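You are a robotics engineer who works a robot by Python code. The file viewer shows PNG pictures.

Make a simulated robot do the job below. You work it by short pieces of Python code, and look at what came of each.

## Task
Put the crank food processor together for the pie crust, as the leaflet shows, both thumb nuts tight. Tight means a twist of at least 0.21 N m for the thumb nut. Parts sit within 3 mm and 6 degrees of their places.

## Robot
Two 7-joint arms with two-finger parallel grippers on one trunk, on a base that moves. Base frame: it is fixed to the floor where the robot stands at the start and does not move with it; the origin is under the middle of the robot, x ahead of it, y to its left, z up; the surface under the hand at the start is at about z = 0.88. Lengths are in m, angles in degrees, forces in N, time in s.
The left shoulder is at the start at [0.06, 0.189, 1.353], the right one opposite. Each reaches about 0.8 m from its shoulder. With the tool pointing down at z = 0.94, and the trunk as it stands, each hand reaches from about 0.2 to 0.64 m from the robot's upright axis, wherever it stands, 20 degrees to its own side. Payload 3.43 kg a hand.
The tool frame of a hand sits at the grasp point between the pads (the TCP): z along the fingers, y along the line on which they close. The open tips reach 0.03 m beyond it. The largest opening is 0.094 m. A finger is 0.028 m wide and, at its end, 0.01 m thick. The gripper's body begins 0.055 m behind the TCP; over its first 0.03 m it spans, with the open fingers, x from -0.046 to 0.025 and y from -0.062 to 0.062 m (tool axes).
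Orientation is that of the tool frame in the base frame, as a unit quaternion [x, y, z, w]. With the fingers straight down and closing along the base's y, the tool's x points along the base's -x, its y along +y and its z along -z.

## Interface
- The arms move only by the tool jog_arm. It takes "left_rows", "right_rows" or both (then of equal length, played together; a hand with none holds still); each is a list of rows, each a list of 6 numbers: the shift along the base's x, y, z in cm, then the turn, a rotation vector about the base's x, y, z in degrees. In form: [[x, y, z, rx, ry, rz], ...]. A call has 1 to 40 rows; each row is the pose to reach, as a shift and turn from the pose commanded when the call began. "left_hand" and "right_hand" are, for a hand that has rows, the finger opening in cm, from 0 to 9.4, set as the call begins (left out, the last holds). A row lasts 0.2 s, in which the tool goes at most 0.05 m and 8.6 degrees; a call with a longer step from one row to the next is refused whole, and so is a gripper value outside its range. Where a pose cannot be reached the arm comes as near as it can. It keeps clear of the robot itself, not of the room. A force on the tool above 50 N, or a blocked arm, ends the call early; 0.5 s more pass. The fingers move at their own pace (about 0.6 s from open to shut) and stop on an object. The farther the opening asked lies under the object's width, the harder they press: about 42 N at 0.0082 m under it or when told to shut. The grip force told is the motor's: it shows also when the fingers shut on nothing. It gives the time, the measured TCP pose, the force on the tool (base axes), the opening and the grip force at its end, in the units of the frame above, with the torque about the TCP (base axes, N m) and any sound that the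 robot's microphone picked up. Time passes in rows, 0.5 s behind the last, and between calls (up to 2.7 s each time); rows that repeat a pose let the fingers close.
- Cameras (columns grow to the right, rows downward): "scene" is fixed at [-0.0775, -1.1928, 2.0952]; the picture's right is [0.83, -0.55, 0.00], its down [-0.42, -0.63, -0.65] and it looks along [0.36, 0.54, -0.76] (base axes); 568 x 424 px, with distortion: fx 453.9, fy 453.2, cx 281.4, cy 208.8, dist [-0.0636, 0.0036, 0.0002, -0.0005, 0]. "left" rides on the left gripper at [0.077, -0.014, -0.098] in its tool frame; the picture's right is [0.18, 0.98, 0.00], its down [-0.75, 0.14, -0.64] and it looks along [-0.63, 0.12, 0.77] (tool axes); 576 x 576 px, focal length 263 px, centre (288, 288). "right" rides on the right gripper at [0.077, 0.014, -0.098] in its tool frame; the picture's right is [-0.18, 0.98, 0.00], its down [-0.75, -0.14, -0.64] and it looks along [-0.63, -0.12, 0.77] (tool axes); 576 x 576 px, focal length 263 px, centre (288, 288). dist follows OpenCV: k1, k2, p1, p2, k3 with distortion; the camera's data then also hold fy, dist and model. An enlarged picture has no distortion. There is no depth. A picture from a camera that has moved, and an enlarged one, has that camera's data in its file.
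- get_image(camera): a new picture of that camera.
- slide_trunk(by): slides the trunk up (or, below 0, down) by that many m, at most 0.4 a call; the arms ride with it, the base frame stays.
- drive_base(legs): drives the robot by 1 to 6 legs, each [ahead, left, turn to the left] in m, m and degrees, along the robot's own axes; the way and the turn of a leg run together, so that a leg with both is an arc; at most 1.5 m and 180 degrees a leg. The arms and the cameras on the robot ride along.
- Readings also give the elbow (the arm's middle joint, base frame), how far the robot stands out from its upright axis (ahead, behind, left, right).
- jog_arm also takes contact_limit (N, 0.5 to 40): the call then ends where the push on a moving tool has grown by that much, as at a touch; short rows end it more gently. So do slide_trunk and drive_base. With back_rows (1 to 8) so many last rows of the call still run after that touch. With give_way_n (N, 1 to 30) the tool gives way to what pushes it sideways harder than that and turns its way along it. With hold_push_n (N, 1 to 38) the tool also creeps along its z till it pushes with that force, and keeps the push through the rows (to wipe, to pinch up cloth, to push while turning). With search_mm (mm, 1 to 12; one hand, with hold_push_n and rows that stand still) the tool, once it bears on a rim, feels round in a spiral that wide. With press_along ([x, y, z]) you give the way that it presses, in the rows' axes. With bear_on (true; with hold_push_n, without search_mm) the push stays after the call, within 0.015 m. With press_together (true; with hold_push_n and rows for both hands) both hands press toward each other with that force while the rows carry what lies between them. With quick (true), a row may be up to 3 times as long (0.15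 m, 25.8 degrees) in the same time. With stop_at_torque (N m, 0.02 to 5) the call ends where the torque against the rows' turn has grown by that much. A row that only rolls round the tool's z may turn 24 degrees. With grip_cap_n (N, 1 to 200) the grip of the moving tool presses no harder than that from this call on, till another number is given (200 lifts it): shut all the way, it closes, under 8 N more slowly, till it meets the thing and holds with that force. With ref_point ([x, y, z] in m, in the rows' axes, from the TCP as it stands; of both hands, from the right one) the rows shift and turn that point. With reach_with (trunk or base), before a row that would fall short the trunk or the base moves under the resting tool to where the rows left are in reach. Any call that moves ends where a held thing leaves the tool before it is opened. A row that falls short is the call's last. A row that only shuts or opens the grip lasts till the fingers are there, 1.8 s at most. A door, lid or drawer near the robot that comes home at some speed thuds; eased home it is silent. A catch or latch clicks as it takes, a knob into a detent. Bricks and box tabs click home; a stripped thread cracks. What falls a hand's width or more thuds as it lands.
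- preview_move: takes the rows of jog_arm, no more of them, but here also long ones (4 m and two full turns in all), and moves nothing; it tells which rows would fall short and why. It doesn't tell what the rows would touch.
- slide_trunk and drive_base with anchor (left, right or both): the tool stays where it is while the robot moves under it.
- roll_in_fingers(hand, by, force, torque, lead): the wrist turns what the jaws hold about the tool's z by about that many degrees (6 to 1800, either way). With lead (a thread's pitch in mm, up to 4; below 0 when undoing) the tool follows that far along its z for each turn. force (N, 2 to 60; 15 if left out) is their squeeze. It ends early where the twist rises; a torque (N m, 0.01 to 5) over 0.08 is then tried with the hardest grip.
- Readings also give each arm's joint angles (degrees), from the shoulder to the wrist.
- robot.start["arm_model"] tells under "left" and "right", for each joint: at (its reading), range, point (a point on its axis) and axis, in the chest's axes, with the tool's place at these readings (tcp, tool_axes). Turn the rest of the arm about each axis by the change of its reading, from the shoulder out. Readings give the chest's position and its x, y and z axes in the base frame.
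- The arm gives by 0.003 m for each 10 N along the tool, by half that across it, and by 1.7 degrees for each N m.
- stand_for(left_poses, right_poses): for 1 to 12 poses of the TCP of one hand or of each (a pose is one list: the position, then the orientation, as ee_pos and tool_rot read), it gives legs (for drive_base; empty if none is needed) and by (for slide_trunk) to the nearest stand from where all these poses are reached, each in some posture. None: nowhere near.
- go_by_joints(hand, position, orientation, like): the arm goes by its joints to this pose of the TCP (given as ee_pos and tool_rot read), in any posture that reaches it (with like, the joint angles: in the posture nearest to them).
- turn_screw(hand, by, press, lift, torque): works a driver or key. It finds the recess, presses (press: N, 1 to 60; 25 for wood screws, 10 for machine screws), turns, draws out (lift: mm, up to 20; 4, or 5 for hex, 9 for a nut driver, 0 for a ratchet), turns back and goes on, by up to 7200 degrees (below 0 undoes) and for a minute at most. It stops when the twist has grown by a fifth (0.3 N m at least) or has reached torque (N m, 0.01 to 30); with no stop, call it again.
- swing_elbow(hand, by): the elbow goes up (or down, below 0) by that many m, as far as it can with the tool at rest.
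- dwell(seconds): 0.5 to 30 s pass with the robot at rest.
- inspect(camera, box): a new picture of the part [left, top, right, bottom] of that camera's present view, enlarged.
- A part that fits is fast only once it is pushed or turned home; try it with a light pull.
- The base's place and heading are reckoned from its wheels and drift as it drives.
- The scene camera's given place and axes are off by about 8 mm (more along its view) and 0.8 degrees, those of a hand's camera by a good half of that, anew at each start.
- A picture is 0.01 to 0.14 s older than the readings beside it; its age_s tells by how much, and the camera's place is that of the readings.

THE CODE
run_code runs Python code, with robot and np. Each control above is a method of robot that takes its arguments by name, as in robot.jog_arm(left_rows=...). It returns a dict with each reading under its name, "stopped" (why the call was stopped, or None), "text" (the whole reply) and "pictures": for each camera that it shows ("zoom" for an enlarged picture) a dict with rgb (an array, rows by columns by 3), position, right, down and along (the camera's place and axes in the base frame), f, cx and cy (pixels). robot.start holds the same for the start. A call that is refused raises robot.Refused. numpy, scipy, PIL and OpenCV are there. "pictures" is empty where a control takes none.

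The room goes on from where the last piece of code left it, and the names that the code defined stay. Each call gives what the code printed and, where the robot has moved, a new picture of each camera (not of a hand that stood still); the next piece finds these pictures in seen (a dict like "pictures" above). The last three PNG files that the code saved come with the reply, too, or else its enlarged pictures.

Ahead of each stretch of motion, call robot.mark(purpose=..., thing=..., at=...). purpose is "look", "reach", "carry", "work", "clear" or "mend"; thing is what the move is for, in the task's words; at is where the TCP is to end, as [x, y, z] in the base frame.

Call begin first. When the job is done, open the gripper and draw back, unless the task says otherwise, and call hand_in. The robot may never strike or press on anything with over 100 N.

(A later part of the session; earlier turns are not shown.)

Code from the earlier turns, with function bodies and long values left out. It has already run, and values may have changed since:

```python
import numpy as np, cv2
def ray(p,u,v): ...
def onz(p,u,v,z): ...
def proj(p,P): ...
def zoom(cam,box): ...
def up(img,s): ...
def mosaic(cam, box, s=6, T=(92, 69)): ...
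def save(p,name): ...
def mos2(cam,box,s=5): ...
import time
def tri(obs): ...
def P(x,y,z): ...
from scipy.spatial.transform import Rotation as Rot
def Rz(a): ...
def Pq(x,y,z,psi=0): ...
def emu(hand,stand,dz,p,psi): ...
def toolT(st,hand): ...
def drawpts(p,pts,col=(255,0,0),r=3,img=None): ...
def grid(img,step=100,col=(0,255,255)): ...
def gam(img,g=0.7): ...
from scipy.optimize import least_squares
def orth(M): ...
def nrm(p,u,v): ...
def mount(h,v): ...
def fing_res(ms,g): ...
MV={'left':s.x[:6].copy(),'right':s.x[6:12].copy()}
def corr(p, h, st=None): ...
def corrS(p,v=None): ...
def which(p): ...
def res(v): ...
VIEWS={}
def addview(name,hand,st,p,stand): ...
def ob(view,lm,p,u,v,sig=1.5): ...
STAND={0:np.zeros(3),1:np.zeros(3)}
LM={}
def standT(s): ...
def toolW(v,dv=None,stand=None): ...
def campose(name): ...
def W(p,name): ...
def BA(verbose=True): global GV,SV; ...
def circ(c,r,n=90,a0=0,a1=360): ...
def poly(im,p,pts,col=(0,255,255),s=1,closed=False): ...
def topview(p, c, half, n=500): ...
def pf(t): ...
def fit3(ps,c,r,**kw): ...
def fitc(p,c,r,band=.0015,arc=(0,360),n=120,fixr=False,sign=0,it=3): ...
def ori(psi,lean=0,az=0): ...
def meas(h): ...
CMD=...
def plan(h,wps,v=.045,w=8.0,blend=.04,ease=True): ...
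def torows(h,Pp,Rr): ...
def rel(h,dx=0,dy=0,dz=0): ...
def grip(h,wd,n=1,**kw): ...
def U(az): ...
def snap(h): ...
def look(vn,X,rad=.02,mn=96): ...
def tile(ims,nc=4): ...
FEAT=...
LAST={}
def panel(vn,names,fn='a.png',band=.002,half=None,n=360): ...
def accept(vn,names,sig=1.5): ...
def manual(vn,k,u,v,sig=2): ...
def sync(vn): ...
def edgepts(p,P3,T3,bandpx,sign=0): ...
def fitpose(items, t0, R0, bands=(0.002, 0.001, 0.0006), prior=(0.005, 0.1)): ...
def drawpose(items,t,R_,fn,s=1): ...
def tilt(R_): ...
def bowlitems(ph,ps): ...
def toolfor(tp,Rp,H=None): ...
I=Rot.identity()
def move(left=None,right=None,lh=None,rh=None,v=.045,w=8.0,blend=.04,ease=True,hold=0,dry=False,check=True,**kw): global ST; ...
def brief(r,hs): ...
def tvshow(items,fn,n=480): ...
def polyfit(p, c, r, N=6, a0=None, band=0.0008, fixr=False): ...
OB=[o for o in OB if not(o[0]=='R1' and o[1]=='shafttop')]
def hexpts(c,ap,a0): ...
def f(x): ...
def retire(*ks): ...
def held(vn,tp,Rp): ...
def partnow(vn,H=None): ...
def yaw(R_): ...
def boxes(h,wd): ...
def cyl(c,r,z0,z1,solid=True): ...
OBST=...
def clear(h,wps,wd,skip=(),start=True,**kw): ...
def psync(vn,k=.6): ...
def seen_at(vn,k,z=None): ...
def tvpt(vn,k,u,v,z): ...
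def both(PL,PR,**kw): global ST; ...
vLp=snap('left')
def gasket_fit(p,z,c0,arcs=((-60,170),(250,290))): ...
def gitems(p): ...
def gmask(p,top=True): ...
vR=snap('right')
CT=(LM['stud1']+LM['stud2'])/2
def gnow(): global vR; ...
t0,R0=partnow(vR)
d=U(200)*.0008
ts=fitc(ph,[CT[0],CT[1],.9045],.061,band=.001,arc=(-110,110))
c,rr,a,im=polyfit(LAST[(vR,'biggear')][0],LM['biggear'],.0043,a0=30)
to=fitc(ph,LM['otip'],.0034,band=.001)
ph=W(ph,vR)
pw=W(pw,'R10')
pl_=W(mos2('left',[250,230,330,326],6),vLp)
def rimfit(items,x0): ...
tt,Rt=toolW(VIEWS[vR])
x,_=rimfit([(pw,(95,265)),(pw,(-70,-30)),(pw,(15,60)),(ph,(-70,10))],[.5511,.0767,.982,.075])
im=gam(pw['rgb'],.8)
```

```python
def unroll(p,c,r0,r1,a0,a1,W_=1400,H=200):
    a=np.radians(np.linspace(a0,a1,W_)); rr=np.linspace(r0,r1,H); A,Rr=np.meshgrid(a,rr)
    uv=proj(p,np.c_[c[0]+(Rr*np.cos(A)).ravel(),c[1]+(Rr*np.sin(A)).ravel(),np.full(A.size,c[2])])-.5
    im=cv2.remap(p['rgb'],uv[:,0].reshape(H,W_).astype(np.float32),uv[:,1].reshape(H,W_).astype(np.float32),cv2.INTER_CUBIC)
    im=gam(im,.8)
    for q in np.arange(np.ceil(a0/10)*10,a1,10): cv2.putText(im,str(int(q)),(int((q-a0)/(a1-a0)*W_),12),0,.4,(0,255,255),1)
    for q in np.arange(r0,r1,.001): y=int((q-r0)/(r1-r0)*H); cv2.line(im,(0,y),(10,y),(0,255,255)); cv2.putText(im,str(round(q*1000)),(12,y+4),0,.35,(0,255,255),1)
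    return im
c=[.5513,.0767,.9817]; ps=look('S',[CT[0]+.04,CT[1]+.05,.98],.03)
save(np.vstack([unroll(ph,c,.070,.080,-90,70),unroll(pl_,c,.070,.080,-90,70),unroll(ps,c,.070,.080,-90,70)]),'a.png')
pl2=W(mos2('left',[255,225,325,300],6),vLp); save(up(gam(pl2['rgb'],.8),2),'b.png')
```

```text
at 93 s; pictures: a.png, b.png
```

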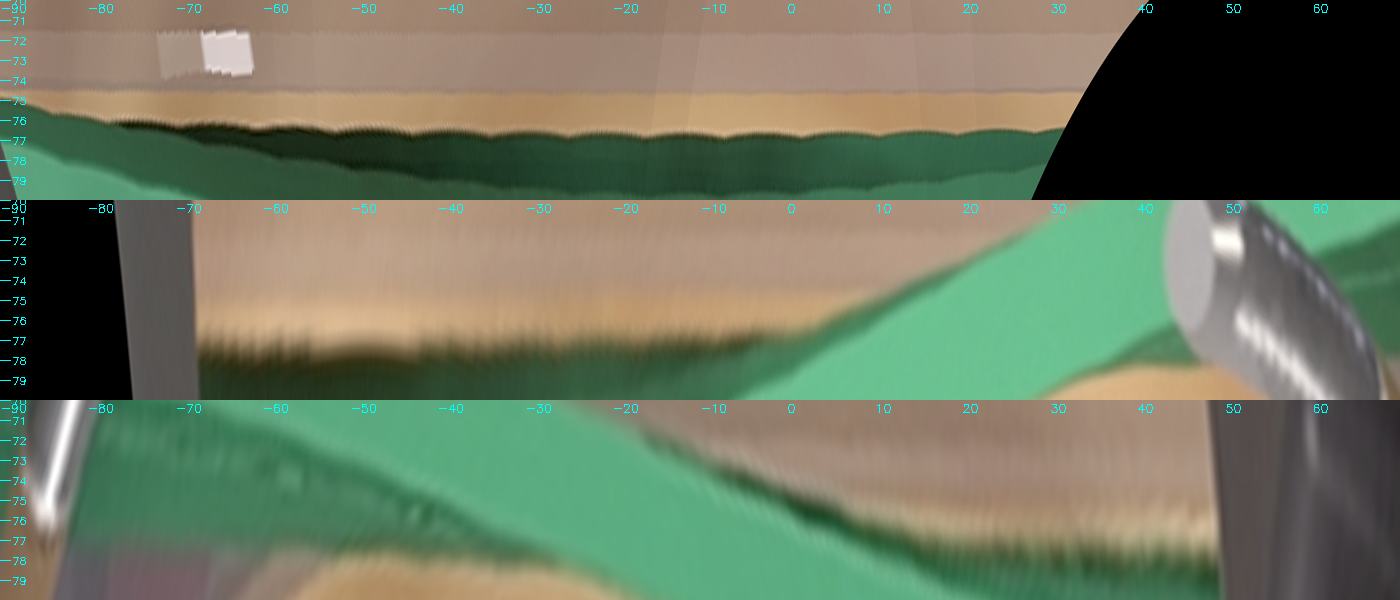

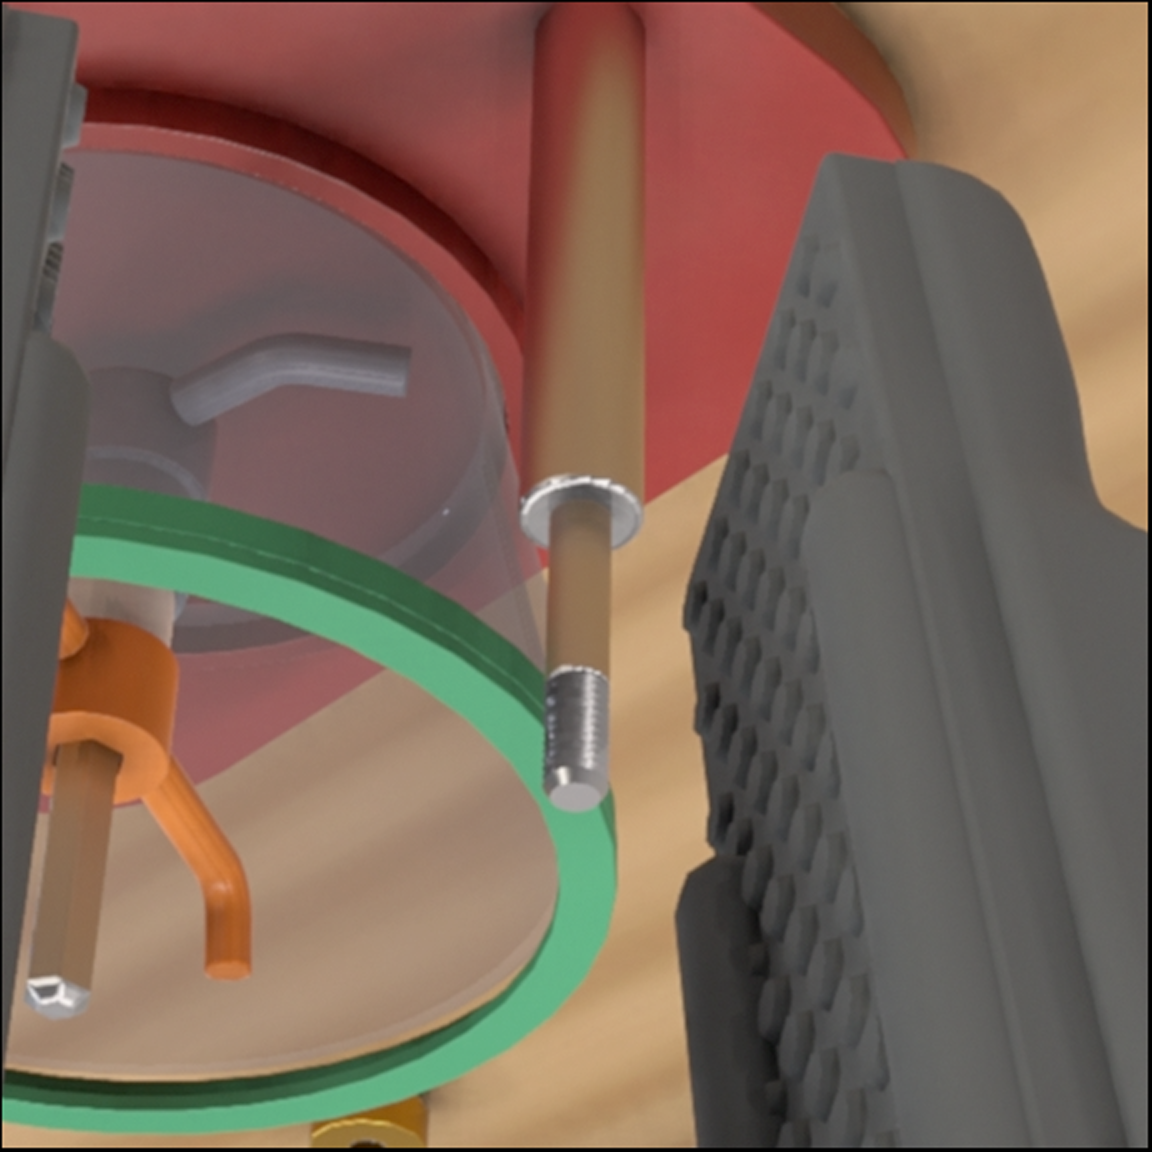

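```python
r=grip('right',1.6,n=2)
def gnow2(z0=.987):
    global vR
    vR=snap('right'); ph=W(mos2('right',[220,0,576,340],3),vR); ps=look('S',[CT[0],CT[1],.98],.10); pl_=look(vLp,[CT[0],CT[1],.985],.09)
    ms_,ml,mh=gmask(ps,False),gmask(pl_,False),gmask(ph)
    it=[(mh,[0,0,0],.0787,(70,195)),(mh,[0,0,0],.0706,(70,195)),(mh,[0,0,0],.0706,(-70,-5)),(ms_,[0,0,0],.0787,(-25,45)),(ms_,[0,0,0],.0706,(-110,-50)),(ml,[0,0,0],.0787,(-60,20)),(ml,[0,0,0],.0706,(45,105))]
    for z in(.985,.988,.991):
        t,R_,e=fitpose(it,[CT[0],CT[1],z],I,bands=(.003,.002,.001,.0006)); print('gasket',t,tilt(R_),round(e,2))
    save(tile([cv2.resize(ph['rgb'],None,fx=.6,fy=.6),up(ps['rgb'],1.4)[:,100:700],pl_['rgb']],3),'a.png')
gnow2()
```

```text
t=93.7 right pos=[0.4931 0.0305 1.0129] err(mm)=[-0.7  0.9 -0.4] rot err=[ 0.   0.2 -0.1] F=[-0.4, 1.1, 0.1] T=[-0.02, 0.01, -0.01] w=0.0157 g=0.1
gasket [0.5513 0.0762 0.9845] [0.19 0.13] 0.52
gasket [0.5513 0.0762 0.9845] [0.19 0.13] 0.52
gasket [0.5512 0.0763 0.9876] [-1.1   2.71] 0.9
at 94 s; pictures: scene, right, a.png
```

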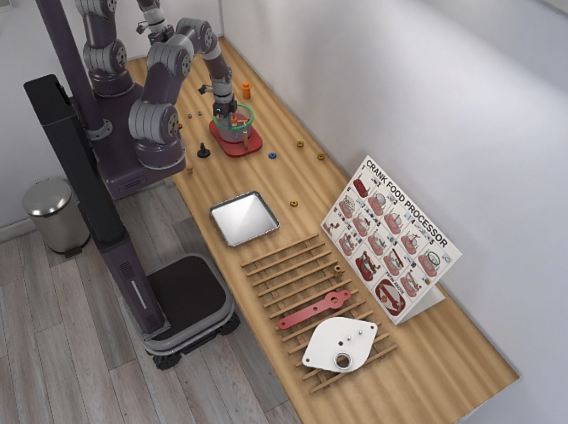

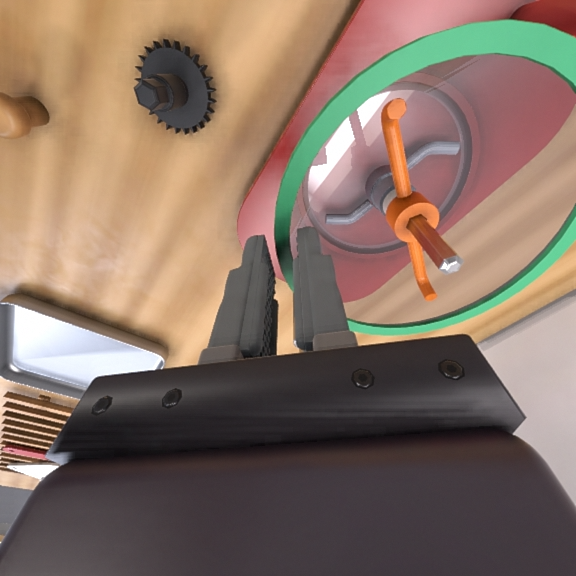

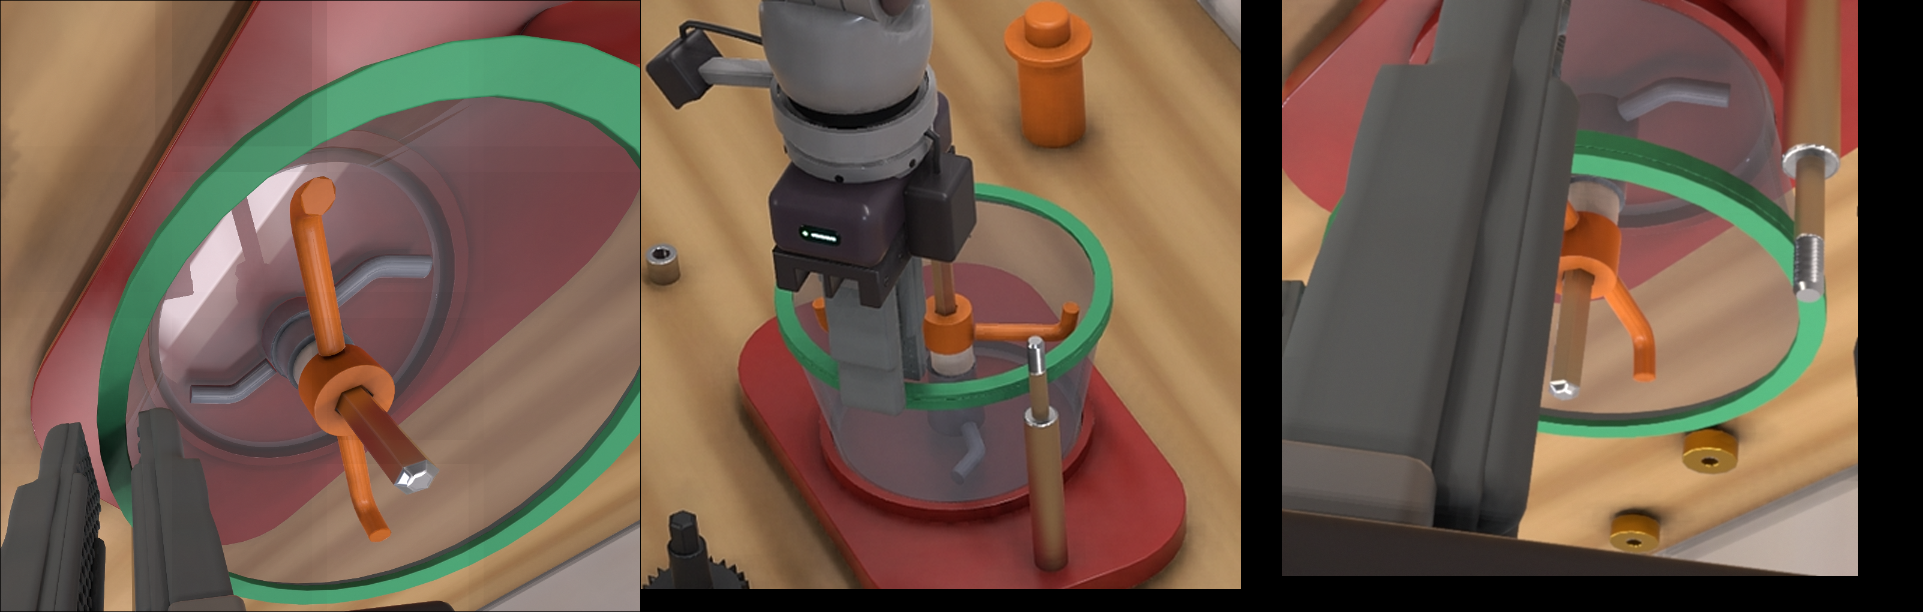

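```python
OBST['gasket']=np.vstack([circ([CT[0],CT[1],z],q,150) for z in(.976,.9845) for q in(.071,.079)])
P1,P2=LM['lid_p1'],LM['lid_p2']; aL=np.degrees(np.arctan2(*(LM['lid_h2']-LM['lid_c'])[1::-1])); print(P1,P2,aL,LM['lid_c'])
mid=(P1+P2)/2; DR=np.array([-.02,-.145,0]); pre=np.array([mid[0],mid[1],.985])
RL=ori(aL+90)
robot.mark(purpose='reach',thing='lid',at=[float(mid[0]),float(mid[1]),.9335])
wr=[(rel('right',0,0,.06),None,.02),(np.array([.44,-.15,1.08]),ori(-15),.08),(np.array([.43,-.55,1.03]),ori(65),.08),(pre-DR,RL)]
clear('right',wr,.03); move(right=wr+[(pre-DR-[0,0,.052],RL)],dry=True)
r=move(right=wr,rh=None)
r=robot.drive_base(legs=[[float(DR[0]),float(DR[1]),0]]); ST=r; print(r['text'])
```

```text
[ 0.3794 -0.8632  0.9137] [ 0.417  -0.8671  0.9138] -6.300795336140582 [ 0.3536 -0.8604  0.9009]
clearance {'bowl': (17, 'f2', 0.0), 'shaft': (33, 'F1', 0.0), 'gasket': (12, 'f1', 0.0)}
23 rows every row is in reach
t=99.3 right pos=[ 0.4183 -0.7209  0.9849] err(mm)=[ 0.1 -0.7 -0.1] rot err=[ 0.2 -0.  -0. ] F=[0.2, 0.5, 0.1] T=[0.01, 0.04, 0.0] w=0.0157 g=0.0
clock: 101.2
left_ee_pos: [0.4096, 0.1807, 1.1614]
left_tool_rot: [0.525, 0.842, -0.067, 0.109]
left_ft_force: [0.2, 0.6, 0.1]
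left_wrist_torque: [0.01, -0.02, 0.01]
left_width: 0.0341
left_gripper_force: 0.1
left_joint angles: [46.6, 12.9, 44.0, 90.8, 22.3, 39.6, -128.6]
left_elbow: [0.2614, 0.1036, 1.5687]
right_ee_pos: [0.3977, -0.8682, 0.9839]
right_tool_rot: [-0.667, 0.745, 0.002, 0.001]
right_ft_force: [0.4, 0.7, -0.1]
right_wrist_torque: [0.0, -0.01, 0.02]
right_width: 0.0157
right_gripper_force: 0.1
right_joint angles: [60.2, 76.1, 13.5, 46.4, 0.0, 44.1, -143.9]
right_elbow: [0.2875, -0.684, 1.3636]
trunk travel left (down, up): [-0.929, 0.061]
robot x, y, heading: [0.0779, -0.2208, 0.0]
stands out: [0.38, 0.245, 0.513, 0.75]
chest position: [0.0766, -0.2238, 1.357]
chest axes: [[1.0, -0.0002, -0.001], [0.0002, 1.0, 0.0023], [0.001, -0.0023, 1.0]]
stops so far: 1
at 101 s; pictures: scene, right, left
```

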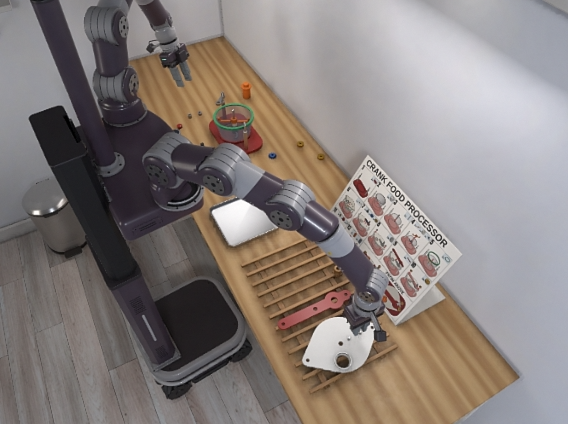

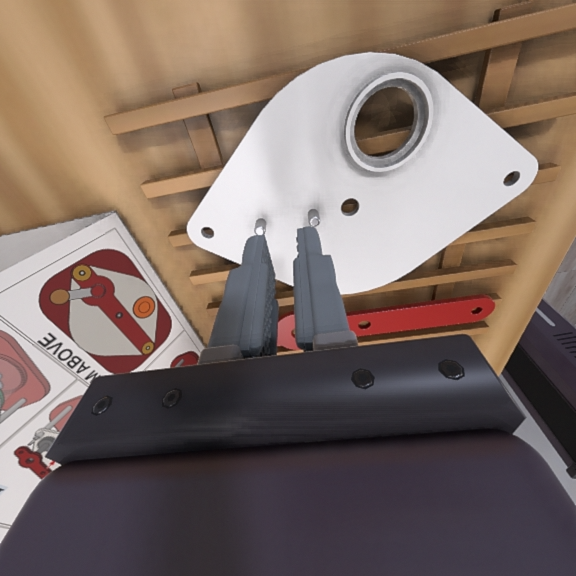

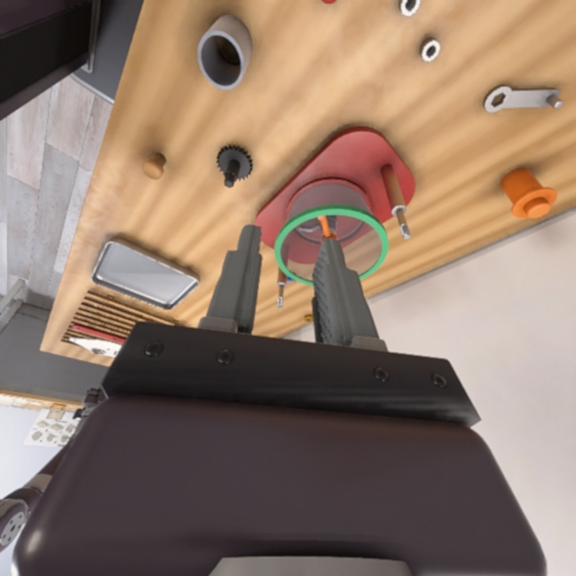

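```python
CUR=2; STAND[2]=np.zeros(3); LM['lid_h1']=2*LM['lid_c']-LM['lid_h2']; FEAT.update(lid_h1=.0049,lid_h2=.0049,collar=.0255)
LM['collar']=LM['lid_c']+Rz(aL).apply([-.022,-.047,.008])
vR=snap('right'); vL=snap('left')
panel(vR,['lid_h1','lid_c','lid_h2','lid_p1','lid_p2','br_h1','br_h2','collar'],'a.png',band=.004)
panel(vL,['stud1','stud2','tube','crankhex','sp2','biggear'],'b.png',band=.004)
```

```text
R30 lid_h1 d(mm) [0.87 0.37] r 4.85 e 0.03
R30 lid_c d(mm) [0.32 0.58] r 6.44 e 0.03
R30 lid_h2 d(mm) [-0.09  0.79] r 4.86 e 0.0
R30 lid_p1 d(mm) [0.5  0.68] r 2.45 e 0.03
R30 lid_p2 d(mm) [0.34 0.52] r 2.39 e 0.03
R30 br_h1 d(mm) [ 0.47 -0.41] r 4.82 e 0.0
R30 br_h2 d(mm) [ 0.05 -0.23] r 6.26 e 0.04
R30 collar d(mm) [ 0.23 -2.62] r 25.0 e 0.15
L31 stud1 d(mm) [-1.6   3.46] r 2.97 e 0.1
L31 stud2 d(mm) [-0.61  0.74] r 3.0 e 0.0
L31 tube d(mm) [-1.2   0.54] r 20.95 e 0.07
L31 crankhex d(mm) [-0.99  1.22] r 12.35 e 0.06
L31 sp2 d(mm) [-1.14  0.86] r 7.41 e 0.05
L31 biggear d(mm) [-1.53 -0.55] r 5.01 e 0.12
at 101 s; pictures: a.png, b.png
```

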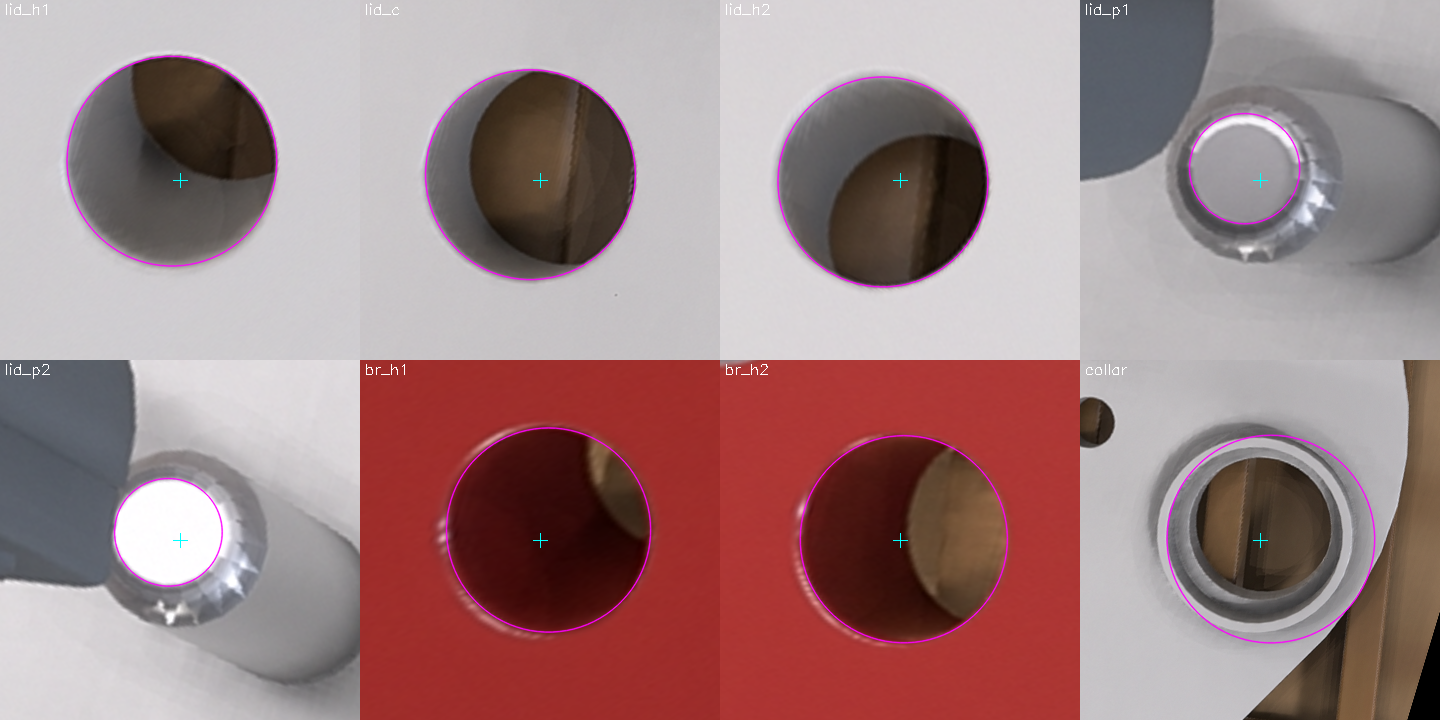

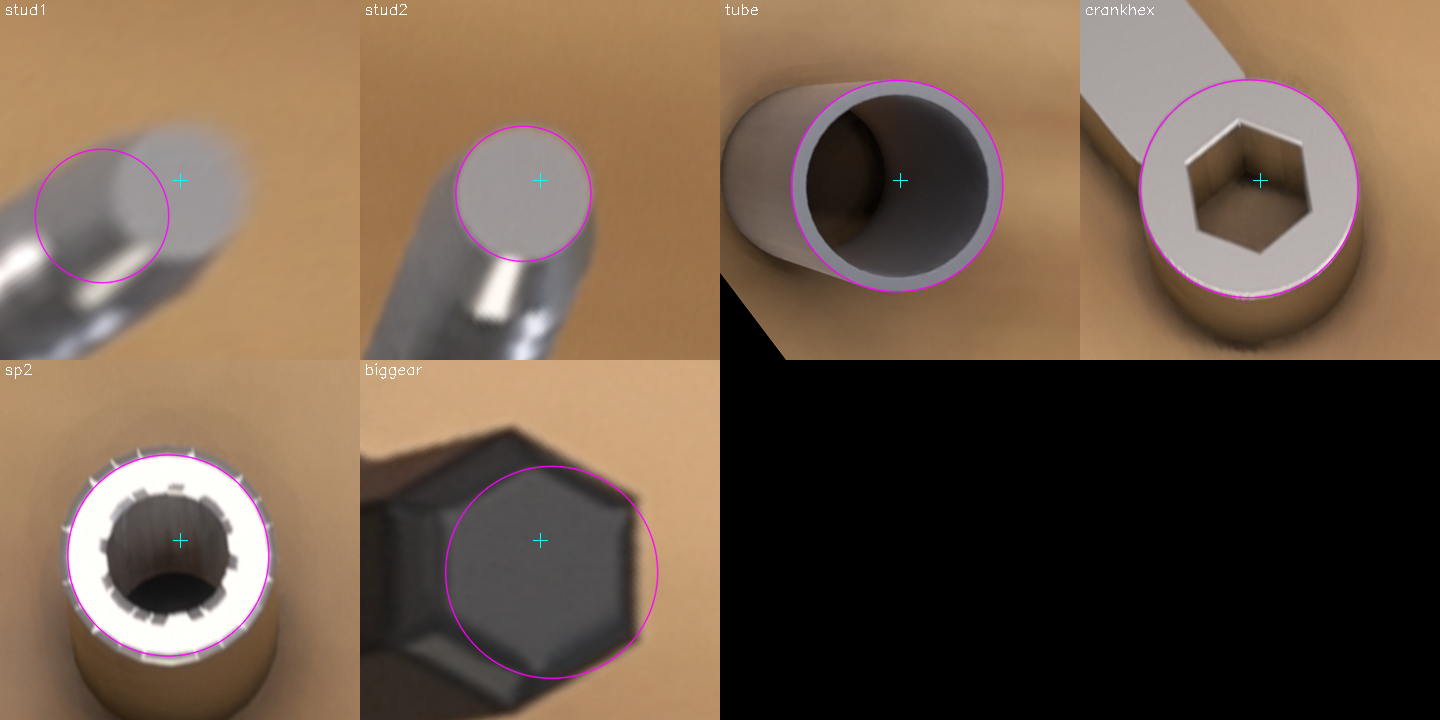

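```python
accept(vR,['lid_h1','lid_c','lid_h2','br_h1','br_h2','lid_p1','lid_p2'],1.0); accept(vL,['stud2','tube','crankhex','sp2'],1.2); manual(vL,'stud1',181,190); manual(vL,'biggear',537,568)
t0=time.time(); BA(); print(time.time()-t0,VIEWS[vR]['dv']*1000)
for h,vn in(('right',vR),('left',vL)):
    t_,Rm=toolW(VIEWS[vn]); CMD[h]=(t_,Rot.from_matrix(Rm))
P1,P2=LM['lid_p1'],LM['lid_p2']; aL=np.degrees(np.arctan2(*(LM['lid_h2']-LM['lid_h1'])[1::-1])); mid=(P1+P2)/2
for k in('lid_h1','lid_c','lid_p1','lid_p2','lid_h2'): print(k,Rz(-aL).apply(LM[k]-LM['lid_c'])*1000)
GL=np.array([mid[0],mid[1],LM['lid_c'][2]+.033]); RL=ori(aL+90)
r=move(right=[(GL,RL)],v=.016,rh=6.2)
r=grip('right',0)
vR=snap('right'); panel(vR,['lid_h1','lid_c','lid_h2','br_h1','br_h2','collar'],'a.png')
```

```text
rms 0.59 worst [('S', 'stud2', 3.0), ('R1', 'holder', 1.9), ('R1', 'old_shafttop', 1.9), ('L0', 'old14_greyblade', 1.8)]
left [ 0.0838 -0.0166 -0.1042] [-0.2585  0.2053 -0.2651]
right [ 0.0762  0.015  -0.0943] [ 0.5372  0.3078 -0.0259]
stands {0: array([ 0.0009, -0.0005, -0.001 ]), 1: array([0., 0., 0.]), 2: array([ 0.0011, -0.0001, -0.0017])} tip [0.0137 0.0007 0.0002]
10.76166319847107 [ 0.0422 -0.0352  0.4574  0.3813 -0.0771 -0.431 ]
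lid_h1 [-105.1495    0.1494   -0.4669]
lid_c [0. 0. 0.]
lid_p1 [26.0872  0.1469 12.8897]
lid_p2 [63.94    0.2561 12.8156]
lid_h2 [104.9298   0.1494  -0.0797]
t=102.7 right pos=[ 0.3977 -0.8632  0.9348] err(mm)=[-0.6  1.9  0.9] rot err=[ 0.3  0.3 -0. ] F=[0.0, 0.3, 1.2] T=[-0.02, 0.01, 0.03] w=0.0619 g=0.0
t=103.6 right pos=[ 0.3978 -0.8633  0.9348] err(mm)=[-0.5  1.8  0.9] rot err=[-0. -0. -0.] F=[-0.1, -0.6, 2.1] T=[0.09, 0.34, 0.01] w=0.0449 g=41.9
R32 lid_h1 d(mm) [-0.69  0.96] r 4.86 e 0.01
R32 lid_c d(mm) [-0.23  0.93] r 6.52 e 0.02
R32 lid_h2 d(mm) [0.23 0.95] r 4.89 e 0.03
R32 br_h1 d(mm) [-0.7  1. ] r 4.83 e 0.04
R32 br_h2 d(mm) [1.28 2.28] r 6.4 e 0.13
R32 collar d(mm) [-0.72  0.05] r 25.21 e 0.18
at 104 s; pictures: scene, right, a.png
```

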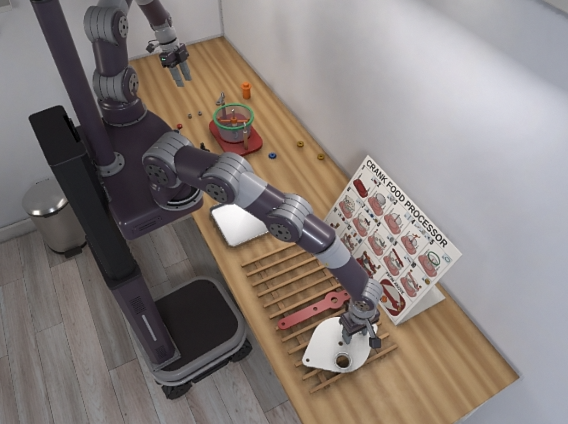

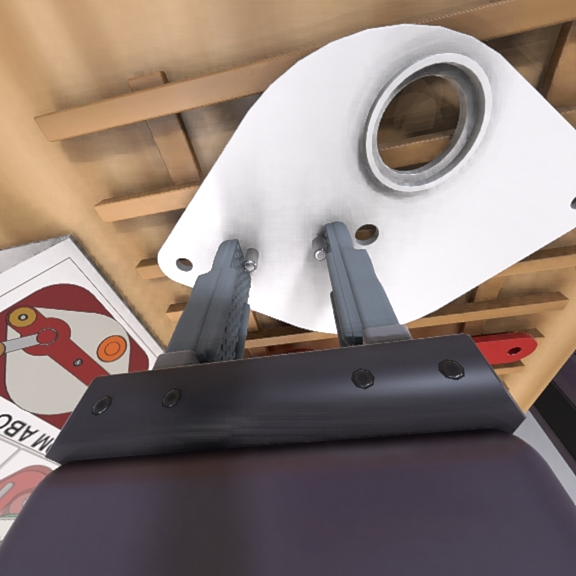

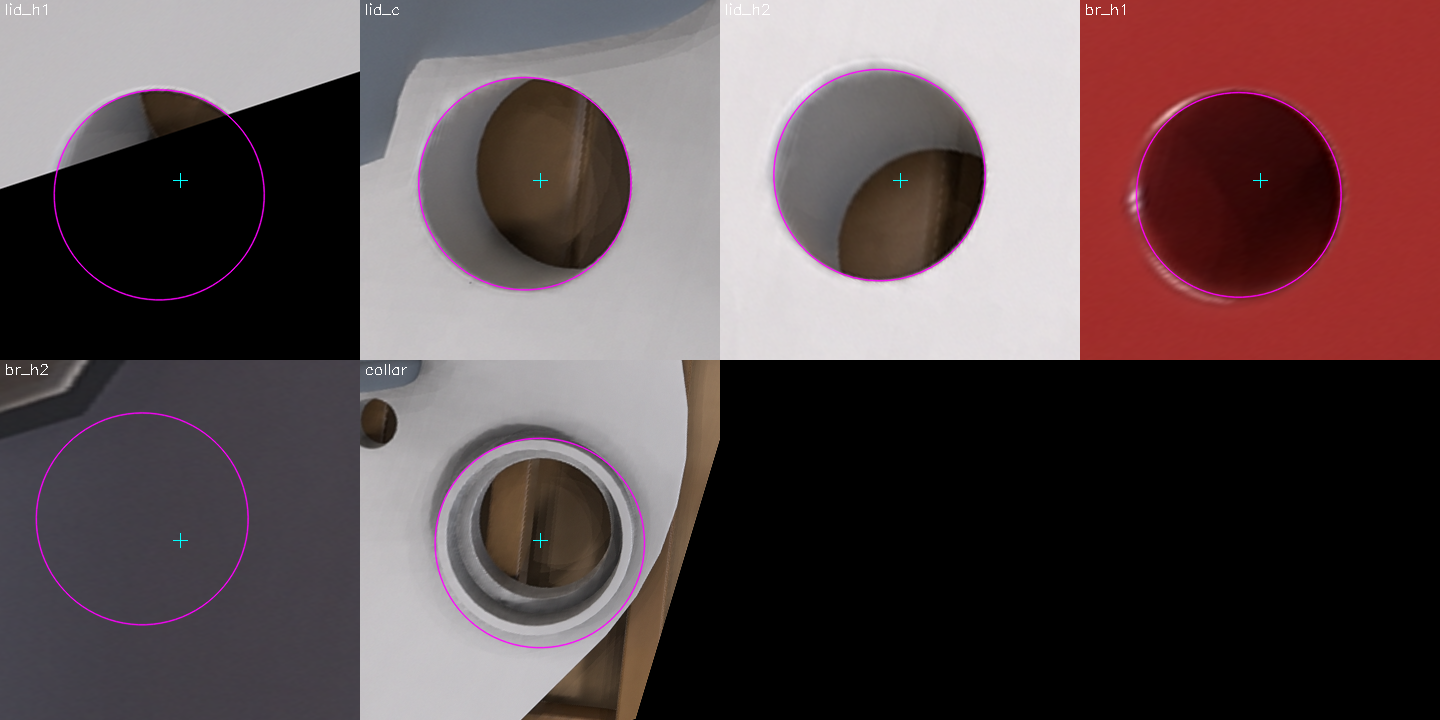

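```python
def loc(vn):
    V=VIEWS[vn]; obs=[o for o in OB if o[0]==vn and o[1] in LM]; c,M=mount(V['hand'],MV[V['hand']])
    def f(x):
        t,Rm=toolW(V,x); out=[x[:3]/.0007,x[3:]/.0014]
        for _,k,xy,sg in obs:
            q=(Rm@M).T@(LM[k]-t-Rm@c); out.append((q[:2]/q[2]-xy)/np.hypot(sg,.00012/q[2]))
        return np.concatenate(out)
    s=least_squares(f,np.zeros(6),x_scale=.001,loss='soft_l1',f_scale=2); V['dv']=s.x
    print('loc',vn,np.round(s.x*1000,2),'res',np.round(np.linalg.norm(s.fun[6:].reshape(-1,2),axis=1),1))
accept(vR,['br_h1','lid_c','lid_h2'],1.5); loc(vR); psync(vR)
LIDP={'lid_h1':[-.105,0,0],'lid_c':[0,0,0],'lid_h2':[.105,0,0],'lid_p1':[.026,0,.0128],'lid_p2':[.064,0,.0128]}
HELD=held(vR,LM['lid_c'],Rz(aL)); print(HELD[0]); retire(*LIDP,'collar')
robot.mark(purpose='carry',thing='lid',at=[.547,.032,1.025])
r=move(right=[(rel('right',0,0,.03),None,.015),(rel('right',0,.05,.09),None)],v=.025)
def partpanel(vn,PP,fn='a.png',**kw):
    t,R_=partnow(vn)
    for k,X in PP.items(): LM[k]=t+R_.apply(X)
    panel(vn,list(PP),fn,**kw)
vR=snap('right'); partpanel(vR,LIDP)
```

```text
loc R32 [ 0.16 -0.6  -0.49  0.19  0.25 -0.86] res [0.6 0.4 0.2]
err right [0.12 1.33 0.45] [ 0.08 -0.05 -0.06]
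[0.0016 0.045  0.0334]
t=105.3 right pos=[ 0.3968 -0.8129  1.0246] err(mm)=[-1.6  1.5  0.4] rot err=[ 0.  -0.1  0.1] F=[0.3, 0.1, -1.2] T=[0.02, -0.04, 0.02] w=0.0449 g=42.5
R33 lid_h1 d(mm) [0.18 0.03] r 4.9 e 0.0
R33 lid_c d(mm) [0.03 0.08] r 6.49 e 0.03
R33 lid_h2 d(mm) [-0.09  0.13] r 4.88 e 0.02
R33 lid_p1 d(mm) [0.05 0.34] r 2.26 e 0.02
R33 lid_p2 d(mm) [0.1  0.42] r 2.31 e 0.02
at 105 s; pictures: scene, right, a.png
```

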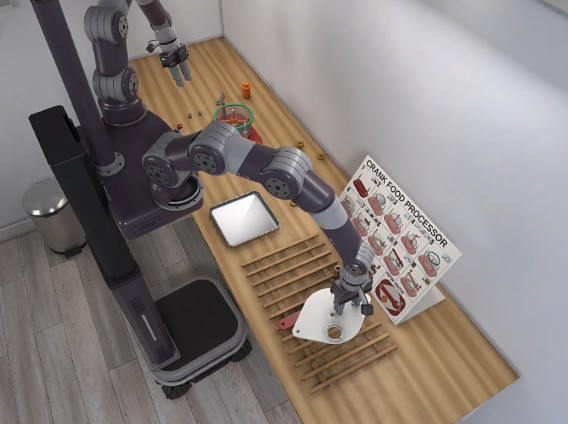

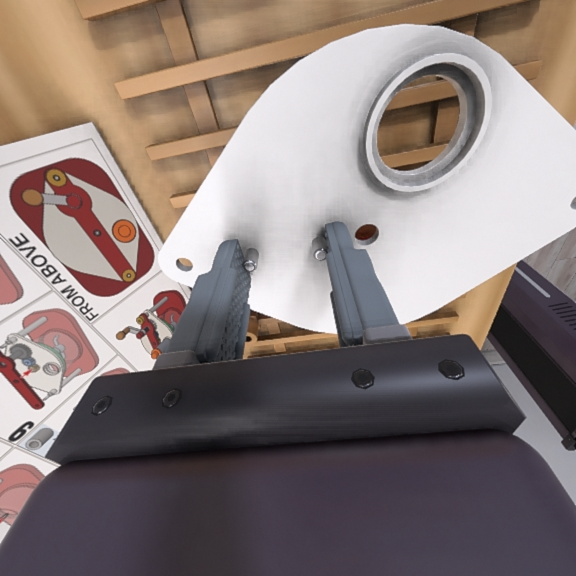

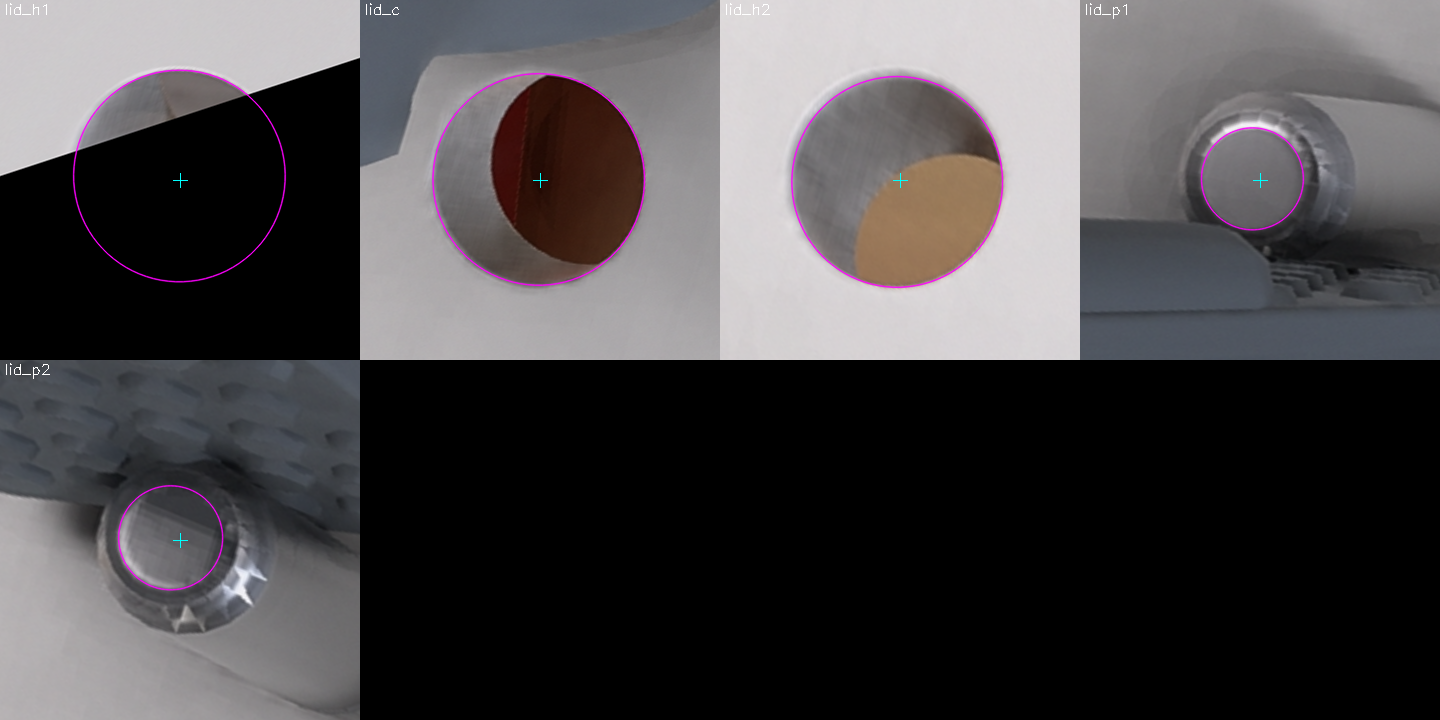

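```python
r=robot.drive_base(legs=[[.015,.148,0]]); ST=r; print(r['text'])
CUR=3; STAND[3]=STAND[2].copy()
vLp=snap('left'); panel(vLp,['stud1','stud2','tube','crankhex','sp2','sp1','biggear','shaft'],'b.png',band=.004)
vR=snap('right'); panel(vR,['gold','br_h1','holder'],'a.png',band=.004)
```

```text
clock: 107.3
left_ee_pos: [0.4225, 0.3298, 1.1602]
left_tool_rot: [0.523, 0.842, -0.067, 0.111]
left_ft_force: [-0.3, 0.0, -0.2]
left_wrist_torque: [-0.01, 0.0, 0.02]
left_width: 0.0341
left_gripper_force: 0.1
left_joint angles: [46.7, 12.9, 44.0, 90.8, 22.3, 39.6, -128.7]
left_elbow: [0.2781, 0.2505, 1.5687]
right_ee_pos: [0.4124, -0.6655, 1.0252]
right_tool_rot: [-0.668, 0.744, -0.002, -0.002]
right_ft_force: [-0.8, -0.5, -1.6]
right_wrist_torque: [0.0, -0.01, -0.01]
right_width: 0.0449
right_gripper_force: 42.1
right_joint angles: [56.9, 57.4, 23.4, 64.6, -0.2, 34.4, -140.5]
right_elbow: [0.3134, -0.5121, 1.4364]
trunk travel left (down, up): [-0.929, 0.061]
robot x, y, heading: [0.0903, -0.0765, 0.1]
stands out: [0.38, 0.253, 0.516, 0.693]
chest position: [0.0908, -0.0742, 1.3559]
chest axes: [[1.0, 0.0013, -0.0012], [-0.0013, 1.0, 0.0004], [0.0012, -0.0004, 1.0]]
stops so far: 1
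L34 stud1 d(mm) [ 2.93 -2.59] r 3.02 e 0.21
L34 stud2 d(mm) [-0.84 -0.88] r 3.02 e 0.05
L34 tube d(mm) [-0.96 -0.94] r 20.89 e 0.05
L34 crankhex d(mm) [-0.93 -0.37] r 12.37 e 0.06
L34 sp2 d(mm) [-1.25 -0.5 ] r 7.62 e 0.07
L34 sp1 d(mm) [-1.24 -0.65] r 7.48 e 0.08
L34 biggear d(mm) [-1.06 -1.06] r 4.69 e 0.14
L34 shaft d(mm) [-2.03  0.31] r 4.53 e 0.09
R35 gold d(mm) [0.23 3.09] r 9.2 e 0.21
R35 br_h1 d(mm) [ 0.13 -1.51] r 4.92 e 0.04
R35 holder d(mm) [1.87 3.67] r 4.97 e 0.13
at 107 s; pictures: scene, right, left, b.png, a.png
```

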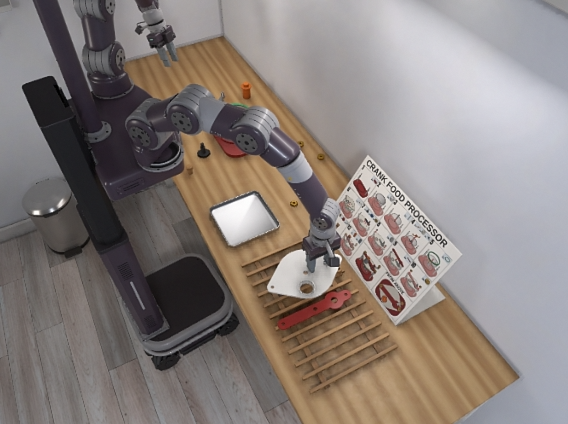

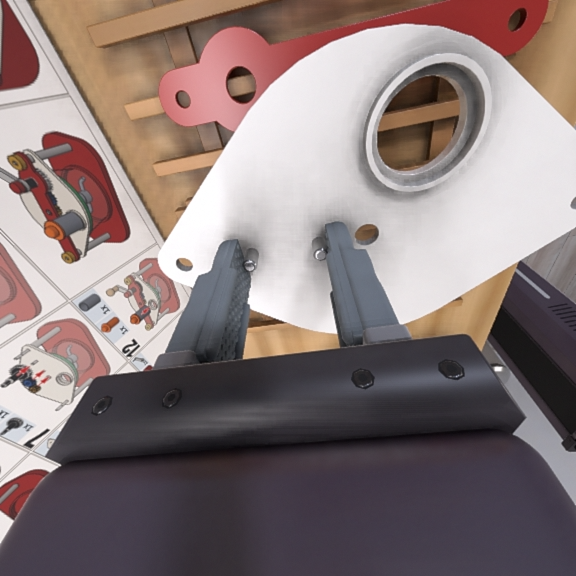

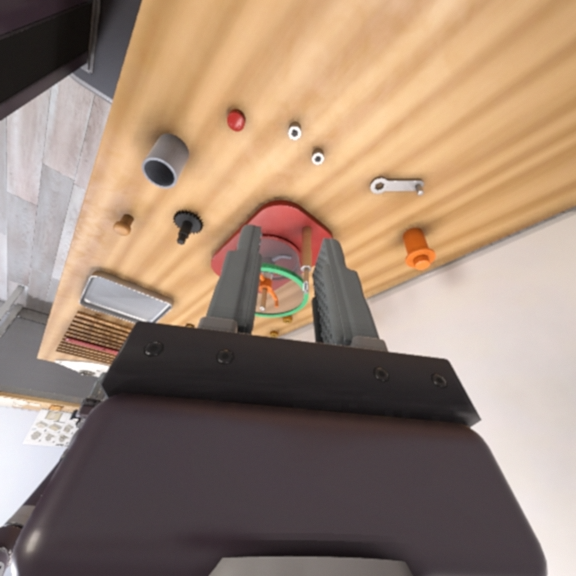

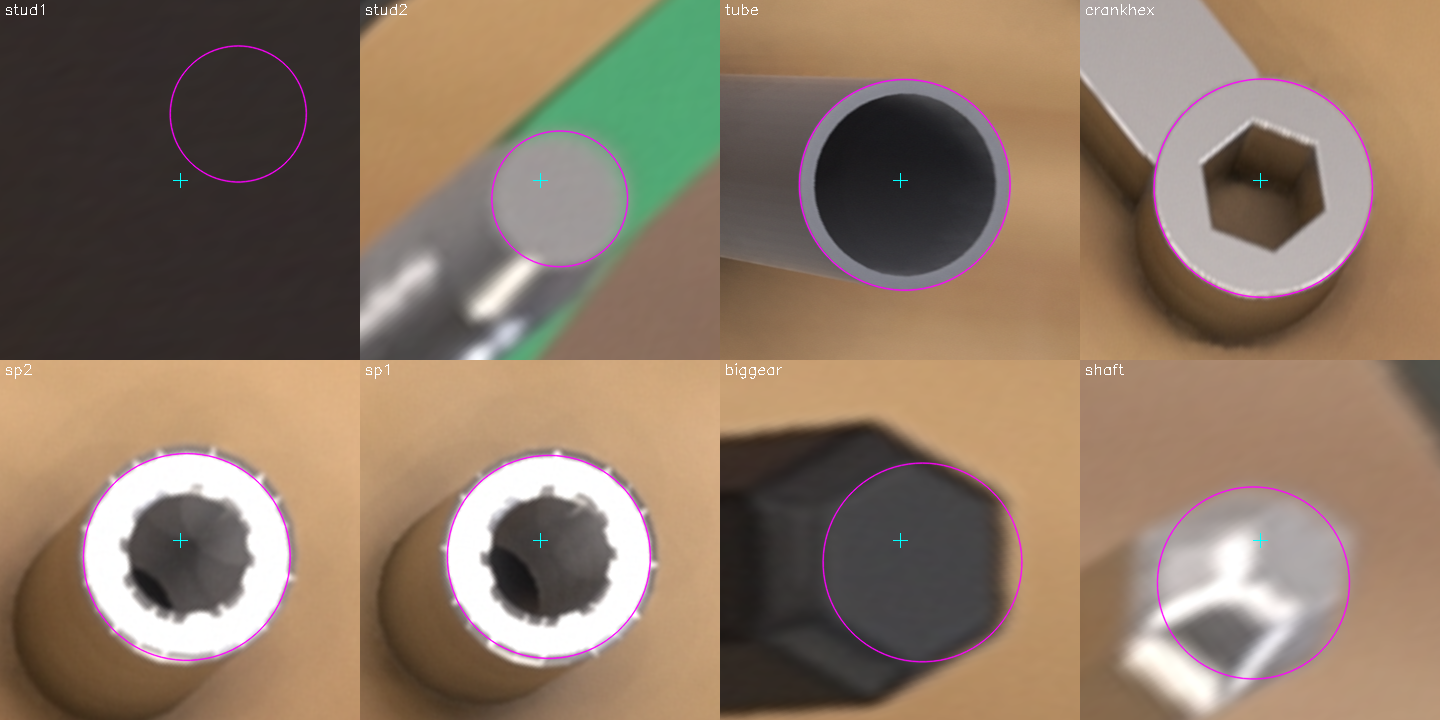

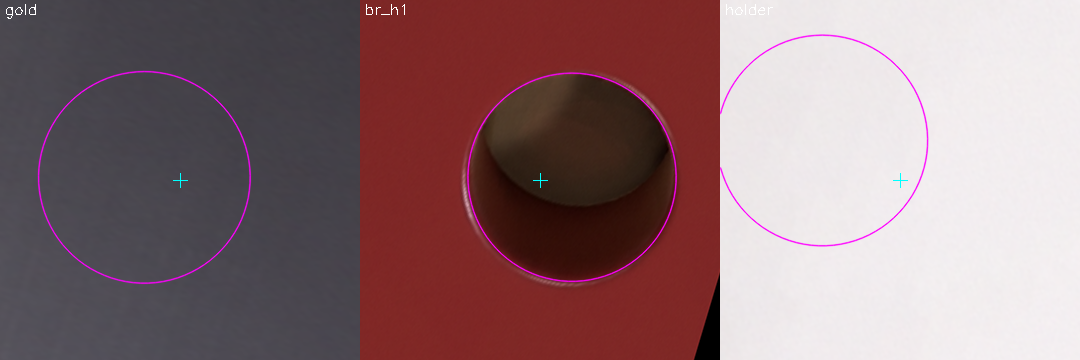

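```python
accept(vLp,['stud2','tube','crankhex','sp2','sp1'],1.2); manual(vLp,'biggear',922,562); accept(vR,['br_h1'],2)
panel(vR,['br_h4'],'a.png',band=.003); accept(vR,['br_h4'])
BA()
for h,vn in(('right',vR),('left',vLp)):
    t_,Rm=toolW(VIEWS[vn]); CMD[h]=(t_,Rot.from_matrix(Rm))
CT=(LM['stud1']+LM['stud2'])/2; AX=np.degrees(np.arctan2(*(LM['stud1']-LM['stud2'])[1::-1]))
tp,Rp=toolfor([CT[0],CT[1],1.0275+.006+.008],Rz(AX))
wr=[(np.array([.46,-.45,1.085]),ori(55),.08),(tp+[-.02,-.12,.018],Rp,.05),(tp+[0,0,.016],Rp,.01),(tp,Rp)]
r=move(right=wr,v=.035,w=6.5)
vR=snap('right'); partpanel(vR,LIDP); panel(vR,['blue','nut1','nut2','biggear','sh1','gold'],'b.png')
ps=look('S',[CT[0],CT[1],1.02],.12); pl_=look(vLp,LM['stud2'],.03); save(tile([up(ps['rgb'],1.4),pl_['rgb']],2),'c.png')
```

```text
R35 br_h4 d(mm) [-0.26 -1.01] r 5.16 e 0.01
rms 0.66 worst [('S', 'stud2', 3.0), ('S', 'tube', 2.2), ('R1', 'holder', 1.9), ('L0', 'old14_greyblade', 1.9)]
left [ 0.0838 -0.0167 -0.1342] [-0.3521  0.2036 -0.2917]
right [ 0.0762  0.0149 -0.1244] [ 0.5477  0.3649 -0.0634]
stands {0: array([-0.0009, -0.0011,  0.0007]), 1: array([0., 0., 0.]), 2: array([ 0.0022, -0.0002, -0.0027]), 3: array([ 0.0031, -0.0001, -0.0045])} tip [ 0.0137  0.0007 -0.0298]
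t=113.0 right pos=[0.5465 0.0316 1.0733] err(mm)=[-1.  -0.7 -1.7] rot err=[-0.2  0.3  0. ] F=[-0.5, 0.2, -1.0] T=[-0.06, -0.02, -0.05] w=0.0449 g=42.2
R36 lid_h1 d(mm) [ 1.31 -1.03] r 4.87 e 0.12
R36 lid_c d(mm) [ 1.26 -0.91] r 6.51 e 0.14
R36 lid_h2 d(mm) [ 0.83 -1.99] r 4.98 e 0.11
R36 lid_p1 d(mm) [1.6  1.27] r 2.16 e 0.07
R36 lid_p2 d(mm) [ 1.6  -2.21] r 2.53 e 0.09
R36 blue d(mm) [1.33 0.42] r 4.45 e 0.21
R36 nut1 d(mm) [-0.9 -0.7] r 3.93 e 0.16
R36 nut2 d(mm) [1.53 2.01] r 4.39 e 0.18
R36 biggear d(mm) [1.92 1.56] r 4.83 e 0.13
R36 sh1 d(mm) [1.66 1.94] r 7.53 e 0.12
R36 gold d(mm) [ 0.38 -0.94] r 9.89 e 0.2
at 113 s; pictures: scene, right, a.png, b.png, c.png
```

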